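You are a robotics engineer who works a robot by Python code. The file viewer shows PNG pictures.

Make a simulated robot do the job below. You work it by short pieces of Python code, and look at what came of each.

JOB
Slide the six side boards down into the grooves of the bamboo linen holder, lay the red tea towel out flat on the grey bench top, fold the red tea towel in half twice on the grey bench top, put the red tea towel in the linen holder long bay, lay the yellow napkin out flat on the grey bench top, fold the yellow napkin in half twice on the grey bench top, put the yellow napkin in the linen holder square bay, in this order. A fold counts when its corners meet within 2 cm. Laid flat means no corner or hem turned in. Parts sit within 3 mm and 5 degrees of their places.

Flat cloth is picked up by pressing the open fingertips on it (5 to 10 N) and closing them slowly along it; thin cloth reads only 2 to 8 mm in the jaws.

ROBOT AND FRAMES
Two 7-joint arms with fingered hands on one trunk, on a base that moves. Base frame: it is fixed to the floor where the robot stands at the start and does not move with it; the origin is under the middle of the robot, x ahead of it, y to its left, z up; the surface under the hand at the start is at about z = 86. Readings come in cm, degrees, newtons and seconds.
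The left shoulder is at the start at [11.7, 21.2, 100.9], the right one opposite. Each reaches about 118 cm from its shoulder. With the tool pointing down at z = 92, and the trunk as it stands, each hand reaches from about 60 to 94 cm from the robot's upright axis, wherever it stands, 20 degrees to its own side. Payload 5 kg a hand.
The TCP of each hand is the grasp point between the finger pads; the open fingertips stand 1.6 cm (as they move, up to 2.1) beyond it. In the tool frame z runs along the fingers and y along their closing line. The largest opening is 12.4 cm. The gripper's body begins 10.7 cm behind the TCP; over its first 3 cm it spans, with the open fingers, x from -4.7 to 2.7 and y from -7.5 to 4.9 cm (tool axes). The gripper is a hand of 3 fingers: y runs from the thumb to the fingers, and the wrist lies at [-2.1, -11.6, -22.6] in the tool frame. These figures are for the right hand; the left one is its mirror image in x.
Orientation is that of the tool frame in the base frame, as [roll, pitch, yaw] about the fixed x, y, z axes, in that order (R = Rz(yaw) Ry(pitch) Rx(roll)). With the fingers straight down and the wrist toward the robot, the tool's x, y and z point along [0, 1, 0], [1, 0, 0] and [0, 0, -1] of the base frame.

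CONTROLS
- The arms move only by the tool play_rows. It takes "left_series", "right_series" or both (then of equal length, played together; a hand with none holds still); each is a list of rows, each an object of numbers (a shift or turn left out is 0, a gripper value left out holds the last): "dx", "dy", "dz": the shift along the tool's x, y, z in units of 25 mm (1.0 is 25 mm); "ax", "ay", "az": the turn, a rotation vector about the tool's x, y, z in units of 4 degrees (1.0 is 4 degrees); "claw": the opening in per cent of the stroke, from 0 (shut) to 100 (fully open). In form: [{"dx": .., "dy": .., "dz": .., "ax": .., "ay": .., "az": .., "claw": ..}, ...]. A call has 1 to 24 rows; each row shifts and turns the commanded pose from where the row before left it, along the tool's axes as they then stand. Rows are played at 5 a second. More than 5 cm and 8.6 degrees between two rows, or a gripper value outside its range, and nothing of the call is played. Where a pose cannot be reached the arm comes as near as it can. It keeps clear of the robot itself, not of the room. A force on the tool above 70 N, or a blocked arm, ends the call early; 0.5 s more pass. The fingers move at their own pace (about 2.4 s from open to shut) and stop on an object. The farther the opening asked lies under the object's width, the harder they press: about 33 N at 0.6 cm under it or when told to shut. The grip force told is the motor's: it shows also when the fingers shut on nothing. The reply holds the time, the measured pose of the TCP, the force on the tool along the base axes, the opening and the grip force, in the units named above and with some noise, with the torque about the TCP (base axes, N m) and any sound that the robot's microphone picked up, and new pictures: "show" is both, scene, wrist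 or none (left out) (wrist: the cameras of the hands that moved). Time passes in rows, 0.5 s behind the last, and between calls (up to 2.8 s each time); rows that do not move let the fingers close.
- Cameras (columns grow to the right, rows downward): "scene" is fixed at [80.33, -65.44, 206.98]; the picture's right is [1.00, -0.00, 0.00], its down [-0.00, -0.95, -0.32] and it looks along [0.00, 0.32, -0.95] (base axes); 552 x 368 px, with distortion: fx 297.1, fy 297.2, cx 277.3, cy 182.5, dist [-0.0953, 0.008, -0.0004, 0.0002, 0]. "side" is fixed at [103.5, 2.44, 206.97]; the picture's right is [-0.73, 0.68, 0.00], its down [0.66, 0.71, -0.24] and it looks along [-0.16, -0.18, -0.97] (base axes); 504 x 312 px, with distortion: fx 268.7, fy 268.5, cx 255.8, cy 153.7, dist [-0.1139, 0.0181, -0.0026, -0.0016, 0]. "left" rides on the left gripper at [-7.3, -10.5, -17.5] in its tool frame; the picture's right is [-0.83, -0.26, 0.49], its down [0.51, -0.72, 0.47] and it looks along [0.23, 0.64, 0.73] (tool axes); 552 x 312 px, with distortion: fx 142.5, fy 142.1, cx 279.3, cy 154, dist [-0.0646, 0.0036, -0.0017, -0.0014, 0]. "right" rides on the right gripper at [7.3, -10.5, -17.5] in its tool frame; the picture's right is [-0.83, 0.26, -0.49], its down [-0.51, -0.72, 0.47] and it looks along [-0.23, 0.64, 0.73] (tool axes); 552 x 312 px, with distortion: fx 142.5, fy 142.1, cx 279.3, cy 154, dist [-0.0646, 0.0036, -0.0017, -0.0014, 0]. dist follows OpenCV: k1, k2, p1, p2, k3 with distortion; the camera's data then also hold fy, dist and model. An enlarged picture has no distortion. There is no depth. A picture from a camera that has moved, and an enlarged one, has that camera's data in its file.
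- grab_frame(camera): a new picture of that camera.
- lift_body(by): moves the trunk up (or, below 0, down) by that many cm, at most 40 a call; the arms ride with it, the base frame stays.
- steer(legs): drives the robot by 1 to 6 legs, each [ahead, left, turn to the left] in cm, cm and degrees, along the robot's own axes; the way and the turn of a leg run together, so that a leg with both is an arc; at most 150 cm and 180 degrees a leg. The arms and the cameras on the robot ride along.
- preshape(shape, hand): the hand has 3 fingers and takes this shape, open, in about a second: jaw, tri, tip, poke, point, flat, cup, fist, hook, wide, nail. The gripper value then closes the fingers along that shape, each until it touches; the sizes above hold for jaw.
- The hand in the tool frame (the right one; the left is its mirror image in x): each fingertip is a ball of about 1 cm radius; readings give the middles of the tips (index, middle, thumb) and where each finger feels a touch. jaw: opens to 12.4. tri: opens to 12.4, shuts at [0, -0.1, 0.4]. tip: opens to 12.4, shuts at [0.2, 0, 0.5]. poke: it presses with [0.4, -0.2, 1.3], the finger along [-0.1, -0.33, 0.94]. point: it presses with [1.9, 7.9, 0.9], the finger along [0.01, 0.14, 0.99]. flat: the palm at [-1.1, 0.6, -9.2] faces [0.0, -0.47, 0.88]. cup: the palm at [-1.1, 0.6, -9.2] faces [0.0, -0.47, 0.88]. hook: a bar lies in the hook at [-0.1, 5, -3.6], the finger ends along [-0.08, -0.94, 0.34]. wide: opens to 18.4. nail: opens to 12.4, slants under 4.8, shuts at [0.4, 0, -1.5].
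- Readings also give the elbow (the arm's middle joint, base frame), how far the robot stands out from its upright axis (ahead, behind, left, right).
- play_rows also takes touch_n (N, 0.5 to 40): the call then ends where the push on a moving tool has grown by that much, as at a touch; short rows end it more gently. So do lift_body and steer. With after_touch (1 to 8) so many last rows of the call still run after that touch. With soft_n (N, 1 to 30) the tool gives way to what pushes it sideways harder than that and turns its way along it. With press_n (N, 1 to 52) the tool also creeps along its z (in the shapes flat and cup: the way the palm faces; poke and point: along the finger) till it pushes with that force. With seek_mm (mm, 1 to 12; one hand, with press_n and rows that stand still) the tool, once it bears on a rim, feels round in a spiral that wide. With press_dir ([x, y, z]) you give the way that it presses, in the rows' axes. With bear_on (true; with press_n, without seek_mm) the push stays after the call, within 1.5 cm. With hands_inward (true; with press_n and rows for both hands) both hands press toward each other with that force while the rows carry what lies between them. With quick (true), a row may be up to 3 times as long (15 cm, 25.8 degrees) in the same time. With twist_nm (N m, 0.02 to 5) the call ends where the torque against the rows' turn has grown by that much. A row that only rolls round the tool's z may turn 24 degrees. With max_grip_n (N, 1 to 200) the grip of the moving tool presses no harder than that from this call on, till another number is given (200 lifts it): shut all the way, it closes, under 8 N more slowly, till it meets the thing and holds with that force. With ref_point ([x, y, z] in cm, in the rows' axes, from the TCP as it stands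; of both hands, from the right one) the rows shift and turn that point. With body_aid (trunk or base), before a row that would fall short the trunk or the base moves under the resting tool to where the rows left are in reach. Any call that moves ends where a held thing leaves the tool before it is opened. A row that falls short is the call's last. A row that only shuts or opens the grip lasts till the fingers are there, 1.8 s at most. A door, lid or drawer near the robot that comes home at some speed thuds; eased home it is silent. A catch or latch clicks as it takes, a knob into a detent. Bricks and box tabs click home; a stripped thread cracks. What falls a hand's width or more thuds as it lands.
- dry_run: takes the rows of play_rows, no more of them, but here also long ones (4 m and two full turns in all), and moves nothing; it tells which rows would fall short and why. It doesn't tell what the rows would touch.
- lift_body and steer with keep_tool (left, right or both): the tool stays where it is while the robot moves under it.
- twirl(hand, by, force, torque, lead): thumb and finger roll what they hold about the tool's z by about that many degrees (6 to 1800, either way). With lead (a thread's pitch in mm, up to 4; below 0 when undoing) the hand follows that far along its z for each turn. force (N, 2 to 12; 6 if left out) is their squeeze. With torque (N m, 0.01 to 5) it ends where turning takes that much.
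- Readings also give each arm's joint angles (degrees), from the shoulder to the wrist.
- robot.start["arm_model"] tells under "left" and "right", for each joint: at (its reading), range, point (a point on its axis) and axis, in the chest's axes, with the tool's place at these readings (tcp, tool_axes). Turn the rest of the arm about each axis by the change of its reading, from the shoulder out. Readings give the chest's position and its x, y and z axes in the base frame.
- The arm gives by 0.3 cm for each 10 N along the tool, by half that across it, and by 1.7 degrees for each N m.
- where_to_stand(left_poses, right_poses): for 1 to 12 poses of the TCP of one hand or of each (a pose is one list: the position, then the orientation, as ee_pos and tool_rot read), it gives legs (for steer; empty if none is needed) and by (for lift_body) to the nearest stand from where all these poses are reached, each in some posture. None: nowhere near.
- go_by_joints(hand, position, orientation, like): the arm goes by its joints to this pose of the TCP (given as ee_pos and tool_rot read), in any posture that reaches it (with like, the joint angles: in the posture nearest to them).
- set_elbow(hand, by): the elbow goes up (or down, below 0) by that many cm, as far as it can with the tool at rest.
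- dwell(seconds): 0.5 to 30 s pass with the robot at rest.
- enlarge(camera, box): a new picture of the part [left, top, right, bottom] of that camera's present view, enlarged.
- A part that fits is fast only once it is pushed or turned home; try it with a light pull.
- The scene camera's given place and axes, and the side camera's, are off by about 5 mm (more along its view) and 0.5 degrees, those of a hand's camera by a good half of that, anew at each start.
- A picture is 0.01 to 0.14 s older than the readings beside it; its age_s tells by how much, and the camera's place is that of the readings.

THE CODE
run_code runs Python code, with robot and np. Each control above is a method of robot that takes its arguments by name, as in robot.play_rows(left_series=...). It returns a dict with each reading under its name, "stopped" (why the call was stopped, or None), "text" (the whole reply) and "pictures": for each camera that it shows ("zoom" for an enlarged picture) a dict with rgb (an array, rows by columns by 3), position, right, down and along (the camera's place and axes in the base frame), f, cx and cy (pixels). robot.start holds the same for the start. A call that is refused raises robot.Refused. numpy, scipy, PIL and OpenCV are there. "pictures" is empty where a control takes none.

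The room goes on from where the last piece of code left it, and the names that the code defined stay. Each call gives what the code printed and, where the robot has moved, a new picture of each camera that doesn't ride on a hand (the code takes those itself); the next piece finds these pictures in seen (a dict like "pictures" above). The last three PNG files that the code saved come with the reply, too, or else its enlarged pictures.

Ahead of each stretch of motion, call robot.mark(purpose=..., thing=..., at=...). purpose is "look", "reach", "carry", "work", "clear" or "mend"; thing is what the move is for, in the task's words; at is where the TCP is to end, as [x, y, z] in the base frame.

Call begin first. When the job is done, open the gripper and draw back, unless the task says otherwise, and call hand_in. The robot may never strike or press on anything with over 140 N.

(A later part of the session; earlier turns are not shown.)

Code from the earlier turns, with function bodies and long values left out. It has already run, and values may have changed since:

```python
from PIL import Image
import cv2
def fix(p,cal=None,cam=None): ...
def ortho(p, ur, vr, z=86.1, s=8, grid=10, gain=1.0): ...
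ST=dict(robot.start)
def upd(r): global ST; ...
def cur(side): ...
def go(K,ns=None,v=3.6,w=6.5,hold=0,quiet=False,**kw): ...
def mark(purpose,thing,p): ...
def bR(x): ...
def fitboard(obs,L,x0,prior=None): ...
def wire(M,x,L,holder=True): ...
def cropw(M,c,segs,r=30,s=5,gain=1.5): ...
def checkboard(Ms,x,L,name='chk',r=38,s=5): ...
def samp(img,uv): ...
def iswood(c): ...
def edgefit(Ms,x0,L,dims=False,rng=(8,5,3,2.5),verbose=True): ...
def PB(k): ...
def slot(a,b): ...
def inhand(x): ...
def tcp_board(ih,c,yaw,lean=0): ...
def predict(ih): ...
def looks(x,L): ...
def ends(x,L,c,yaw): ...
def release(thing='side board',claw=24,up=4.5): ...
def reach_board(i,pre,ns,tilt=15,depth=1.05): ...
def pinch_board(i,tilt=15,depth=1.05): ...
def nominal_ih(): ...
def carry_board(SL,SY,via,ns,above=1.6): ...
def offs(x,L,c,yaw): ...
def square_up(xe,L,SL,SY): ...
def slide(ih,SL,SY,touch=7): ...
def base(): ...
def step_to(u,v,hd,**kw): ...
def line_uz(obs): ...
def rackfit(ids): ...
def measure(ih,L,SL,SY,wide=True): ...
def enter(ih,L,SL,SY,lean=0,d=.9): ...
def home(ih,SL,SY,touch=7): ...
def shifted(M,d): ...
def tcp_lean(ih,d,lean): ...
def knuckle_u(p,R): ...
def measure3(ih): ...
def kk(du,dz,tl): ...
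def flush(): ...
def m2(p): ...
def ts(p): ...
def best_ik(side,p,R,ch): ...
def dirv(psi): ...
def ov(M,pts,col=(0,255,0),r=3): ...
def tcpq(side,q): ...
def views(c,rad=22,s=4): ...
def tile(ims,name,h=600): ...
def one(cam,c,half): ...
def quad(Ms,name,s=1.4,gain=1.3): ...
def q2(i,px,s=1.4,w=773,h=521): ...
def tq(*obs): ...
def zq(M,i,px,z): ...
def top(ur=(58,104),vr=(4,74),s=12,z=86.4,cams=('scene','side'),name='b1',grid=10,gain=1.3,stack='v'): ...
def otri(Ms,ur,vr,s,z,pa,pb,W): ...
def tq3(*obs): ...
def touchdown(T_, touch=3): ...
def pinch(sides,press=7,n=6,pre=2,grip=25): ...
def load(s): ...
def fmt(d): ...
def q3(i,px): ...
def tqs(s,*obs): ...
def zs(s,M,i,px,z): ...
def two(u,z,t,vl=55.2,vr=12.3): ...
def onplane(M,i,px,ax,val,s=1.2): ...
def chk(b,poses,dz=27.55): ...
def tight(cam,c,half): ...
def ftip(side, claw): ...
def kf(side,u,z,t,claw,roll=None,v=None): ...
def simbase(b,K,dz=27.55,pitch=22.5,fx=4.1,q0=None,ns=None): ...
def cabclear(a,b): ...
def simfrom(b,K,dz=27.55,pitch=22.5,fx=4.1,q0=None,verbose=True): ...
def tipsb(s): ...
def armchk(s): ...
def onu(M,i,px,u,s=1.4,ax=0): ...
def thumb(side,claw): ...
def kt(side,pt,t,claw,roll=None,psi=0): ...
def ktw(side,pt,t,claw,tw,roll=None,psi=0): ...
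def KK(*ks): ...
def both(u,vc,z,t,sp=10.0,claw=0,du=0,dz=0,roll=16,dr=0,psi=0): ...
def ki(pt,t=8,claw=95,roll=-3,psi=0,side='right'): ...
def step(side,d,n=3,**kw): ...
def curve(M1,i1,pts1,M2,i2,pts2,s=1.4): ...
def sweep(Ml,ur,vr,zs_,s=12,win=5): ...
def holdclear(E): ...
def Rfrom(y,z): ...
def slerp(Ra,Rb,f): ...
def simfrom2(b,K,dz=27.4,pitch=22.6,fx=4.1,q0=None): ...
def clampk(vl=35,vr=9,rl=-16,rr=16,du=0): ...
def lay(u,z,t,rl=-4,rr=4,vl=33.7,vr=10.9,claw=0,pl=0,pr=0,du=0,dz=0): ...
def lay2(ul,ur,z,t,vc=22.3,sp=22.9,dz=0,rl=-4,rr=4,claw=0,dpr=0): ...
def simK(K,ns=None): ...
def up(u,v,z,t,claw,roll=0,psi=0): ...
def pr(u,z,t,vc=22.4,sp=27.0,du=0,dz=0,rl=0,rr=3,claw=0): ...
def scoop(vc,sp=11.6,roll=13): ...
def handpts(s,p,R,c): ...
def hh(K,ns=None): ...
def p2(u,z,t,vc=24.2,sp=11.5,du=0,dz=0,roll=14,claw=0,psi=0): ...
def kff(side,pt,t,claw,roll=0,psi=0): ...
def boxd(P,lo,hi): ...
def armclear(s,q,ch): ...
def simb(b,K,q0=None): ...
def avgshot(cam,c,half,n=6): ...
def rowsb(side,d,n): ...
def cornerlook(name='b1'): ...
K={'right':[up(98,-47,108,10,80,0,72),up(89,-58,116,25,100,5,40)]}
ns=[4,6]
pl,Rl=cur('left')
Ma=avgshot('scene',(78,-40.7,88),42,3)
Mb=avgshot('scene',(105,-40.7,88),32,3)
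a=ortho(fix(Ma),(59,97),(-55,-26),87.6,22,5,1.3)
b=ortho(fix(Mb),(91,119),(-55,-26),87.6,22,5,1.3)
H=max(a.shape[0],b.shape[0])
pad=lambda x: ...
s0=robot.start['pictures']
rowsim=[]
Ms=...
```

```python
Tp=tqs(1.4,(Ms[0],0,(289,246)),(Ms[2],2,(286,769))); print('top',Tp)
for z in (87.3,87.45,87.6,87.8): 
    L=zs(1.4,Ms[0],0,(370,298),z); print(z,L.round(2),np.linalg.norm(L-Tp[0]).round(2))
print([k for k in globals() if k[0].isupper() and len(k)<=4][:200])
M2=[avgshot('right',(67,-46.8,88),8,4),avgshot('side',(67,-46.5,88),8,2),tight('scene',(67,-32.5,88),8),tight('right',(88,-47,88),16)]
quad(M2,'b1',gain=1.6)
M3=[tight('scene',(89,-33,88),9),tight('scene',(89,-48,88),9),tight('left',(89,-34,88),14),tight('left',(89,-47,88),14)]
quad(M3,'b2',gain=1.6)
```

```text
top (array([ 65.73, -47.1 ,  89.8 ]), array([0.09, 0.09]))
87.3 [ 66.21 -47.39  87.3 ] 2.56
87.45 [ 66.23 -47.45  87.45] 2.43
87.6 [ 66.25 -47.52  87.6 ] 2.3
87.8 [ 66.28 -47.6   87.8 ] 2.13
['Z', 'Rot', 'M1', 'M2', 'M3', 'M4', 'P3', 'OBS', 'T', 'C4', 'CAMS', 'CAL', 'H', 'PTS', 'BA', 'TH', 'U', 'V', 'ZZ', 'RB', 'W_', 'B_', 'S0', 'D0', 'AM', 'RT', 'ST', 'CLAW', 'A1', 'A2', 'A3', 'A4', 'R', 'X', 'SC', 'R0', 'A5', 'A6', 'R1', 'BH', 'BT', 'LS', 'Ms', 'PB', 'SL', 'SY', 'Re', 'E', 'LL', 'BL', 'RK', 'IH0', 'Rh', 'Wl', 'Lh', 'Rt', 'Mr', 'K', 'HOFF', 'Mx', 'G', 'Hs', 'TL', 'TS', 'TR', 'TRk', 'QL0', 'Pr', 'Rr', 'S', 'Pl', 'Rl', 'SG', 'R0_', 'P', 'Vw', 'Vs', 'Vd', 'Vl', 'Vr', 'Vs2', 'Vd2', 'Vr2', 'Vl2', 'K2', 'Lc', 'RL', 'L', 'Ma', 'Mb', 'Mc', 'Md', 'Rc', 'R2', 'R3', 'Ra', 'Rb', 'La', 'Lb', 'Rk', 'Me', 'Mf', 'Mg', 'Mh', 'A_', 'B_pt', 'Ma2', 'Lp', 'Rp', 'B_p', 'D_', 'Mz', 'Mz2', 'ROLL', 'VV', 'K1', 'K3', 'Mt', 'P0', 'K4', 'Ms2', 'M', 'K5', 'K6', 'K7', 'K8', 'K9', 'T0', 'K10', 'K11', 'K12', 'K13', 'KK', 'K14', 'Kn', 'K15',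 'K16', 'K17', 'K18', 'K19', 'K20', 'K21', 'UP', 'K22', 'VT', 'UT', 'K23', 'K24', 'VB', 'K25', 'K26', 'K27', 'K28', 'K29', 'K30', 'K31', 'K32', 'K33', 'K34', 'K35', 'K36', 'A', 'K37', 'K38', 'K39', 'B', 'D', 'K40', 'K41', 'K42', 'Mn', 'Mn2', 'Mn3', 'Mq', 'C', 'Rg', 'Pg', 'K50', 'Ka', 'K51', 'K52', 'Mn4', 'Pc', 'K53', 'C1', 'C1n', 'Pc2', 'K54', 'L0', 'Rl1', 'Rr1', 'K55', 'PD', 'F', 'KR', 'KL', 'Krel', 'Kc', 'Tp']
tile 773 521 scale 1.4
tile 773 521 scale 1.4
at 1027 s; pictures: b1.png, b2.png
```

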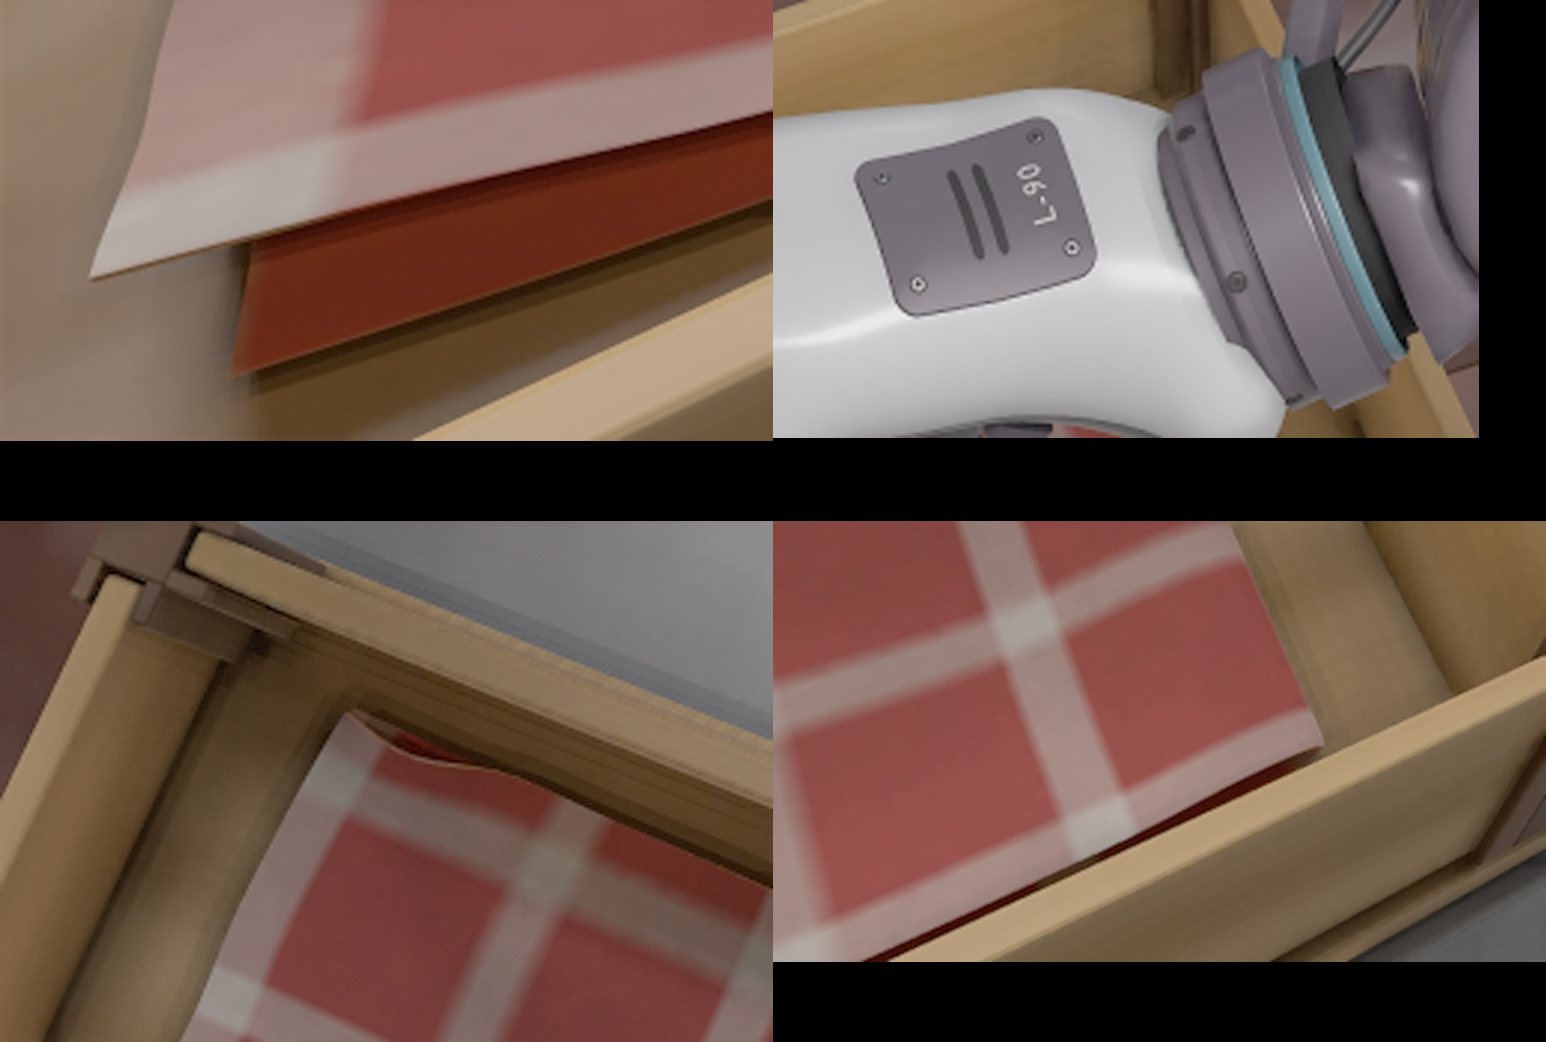

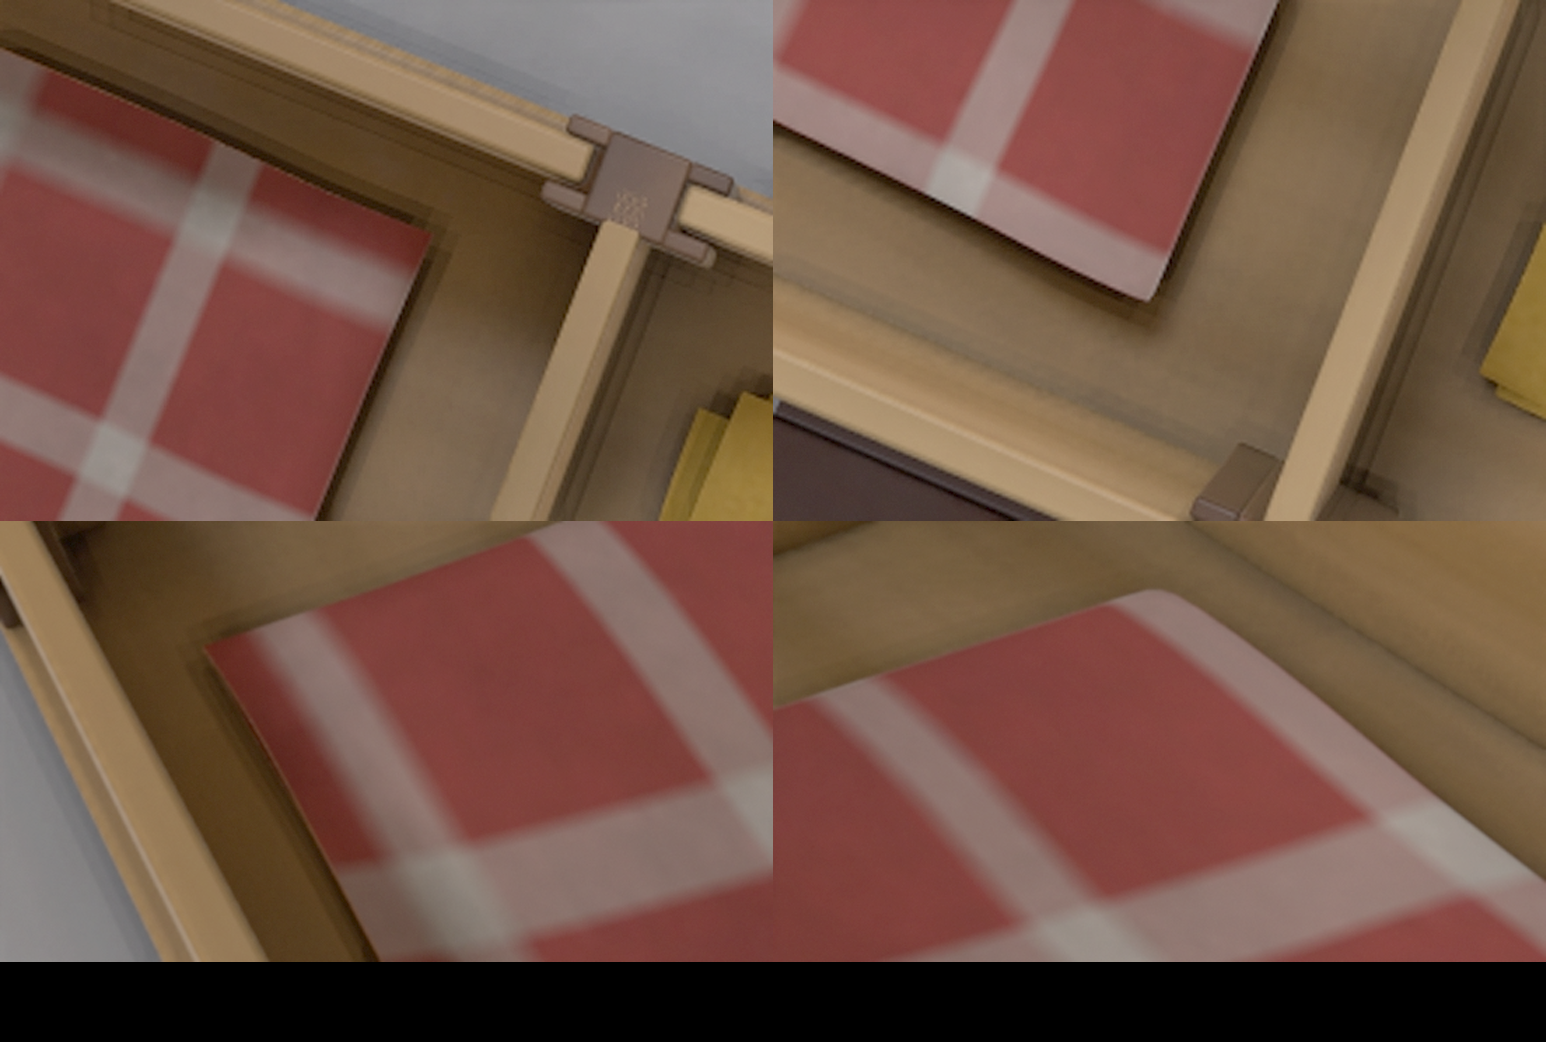

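Request:
hand_in()

```text
Handed in.
```

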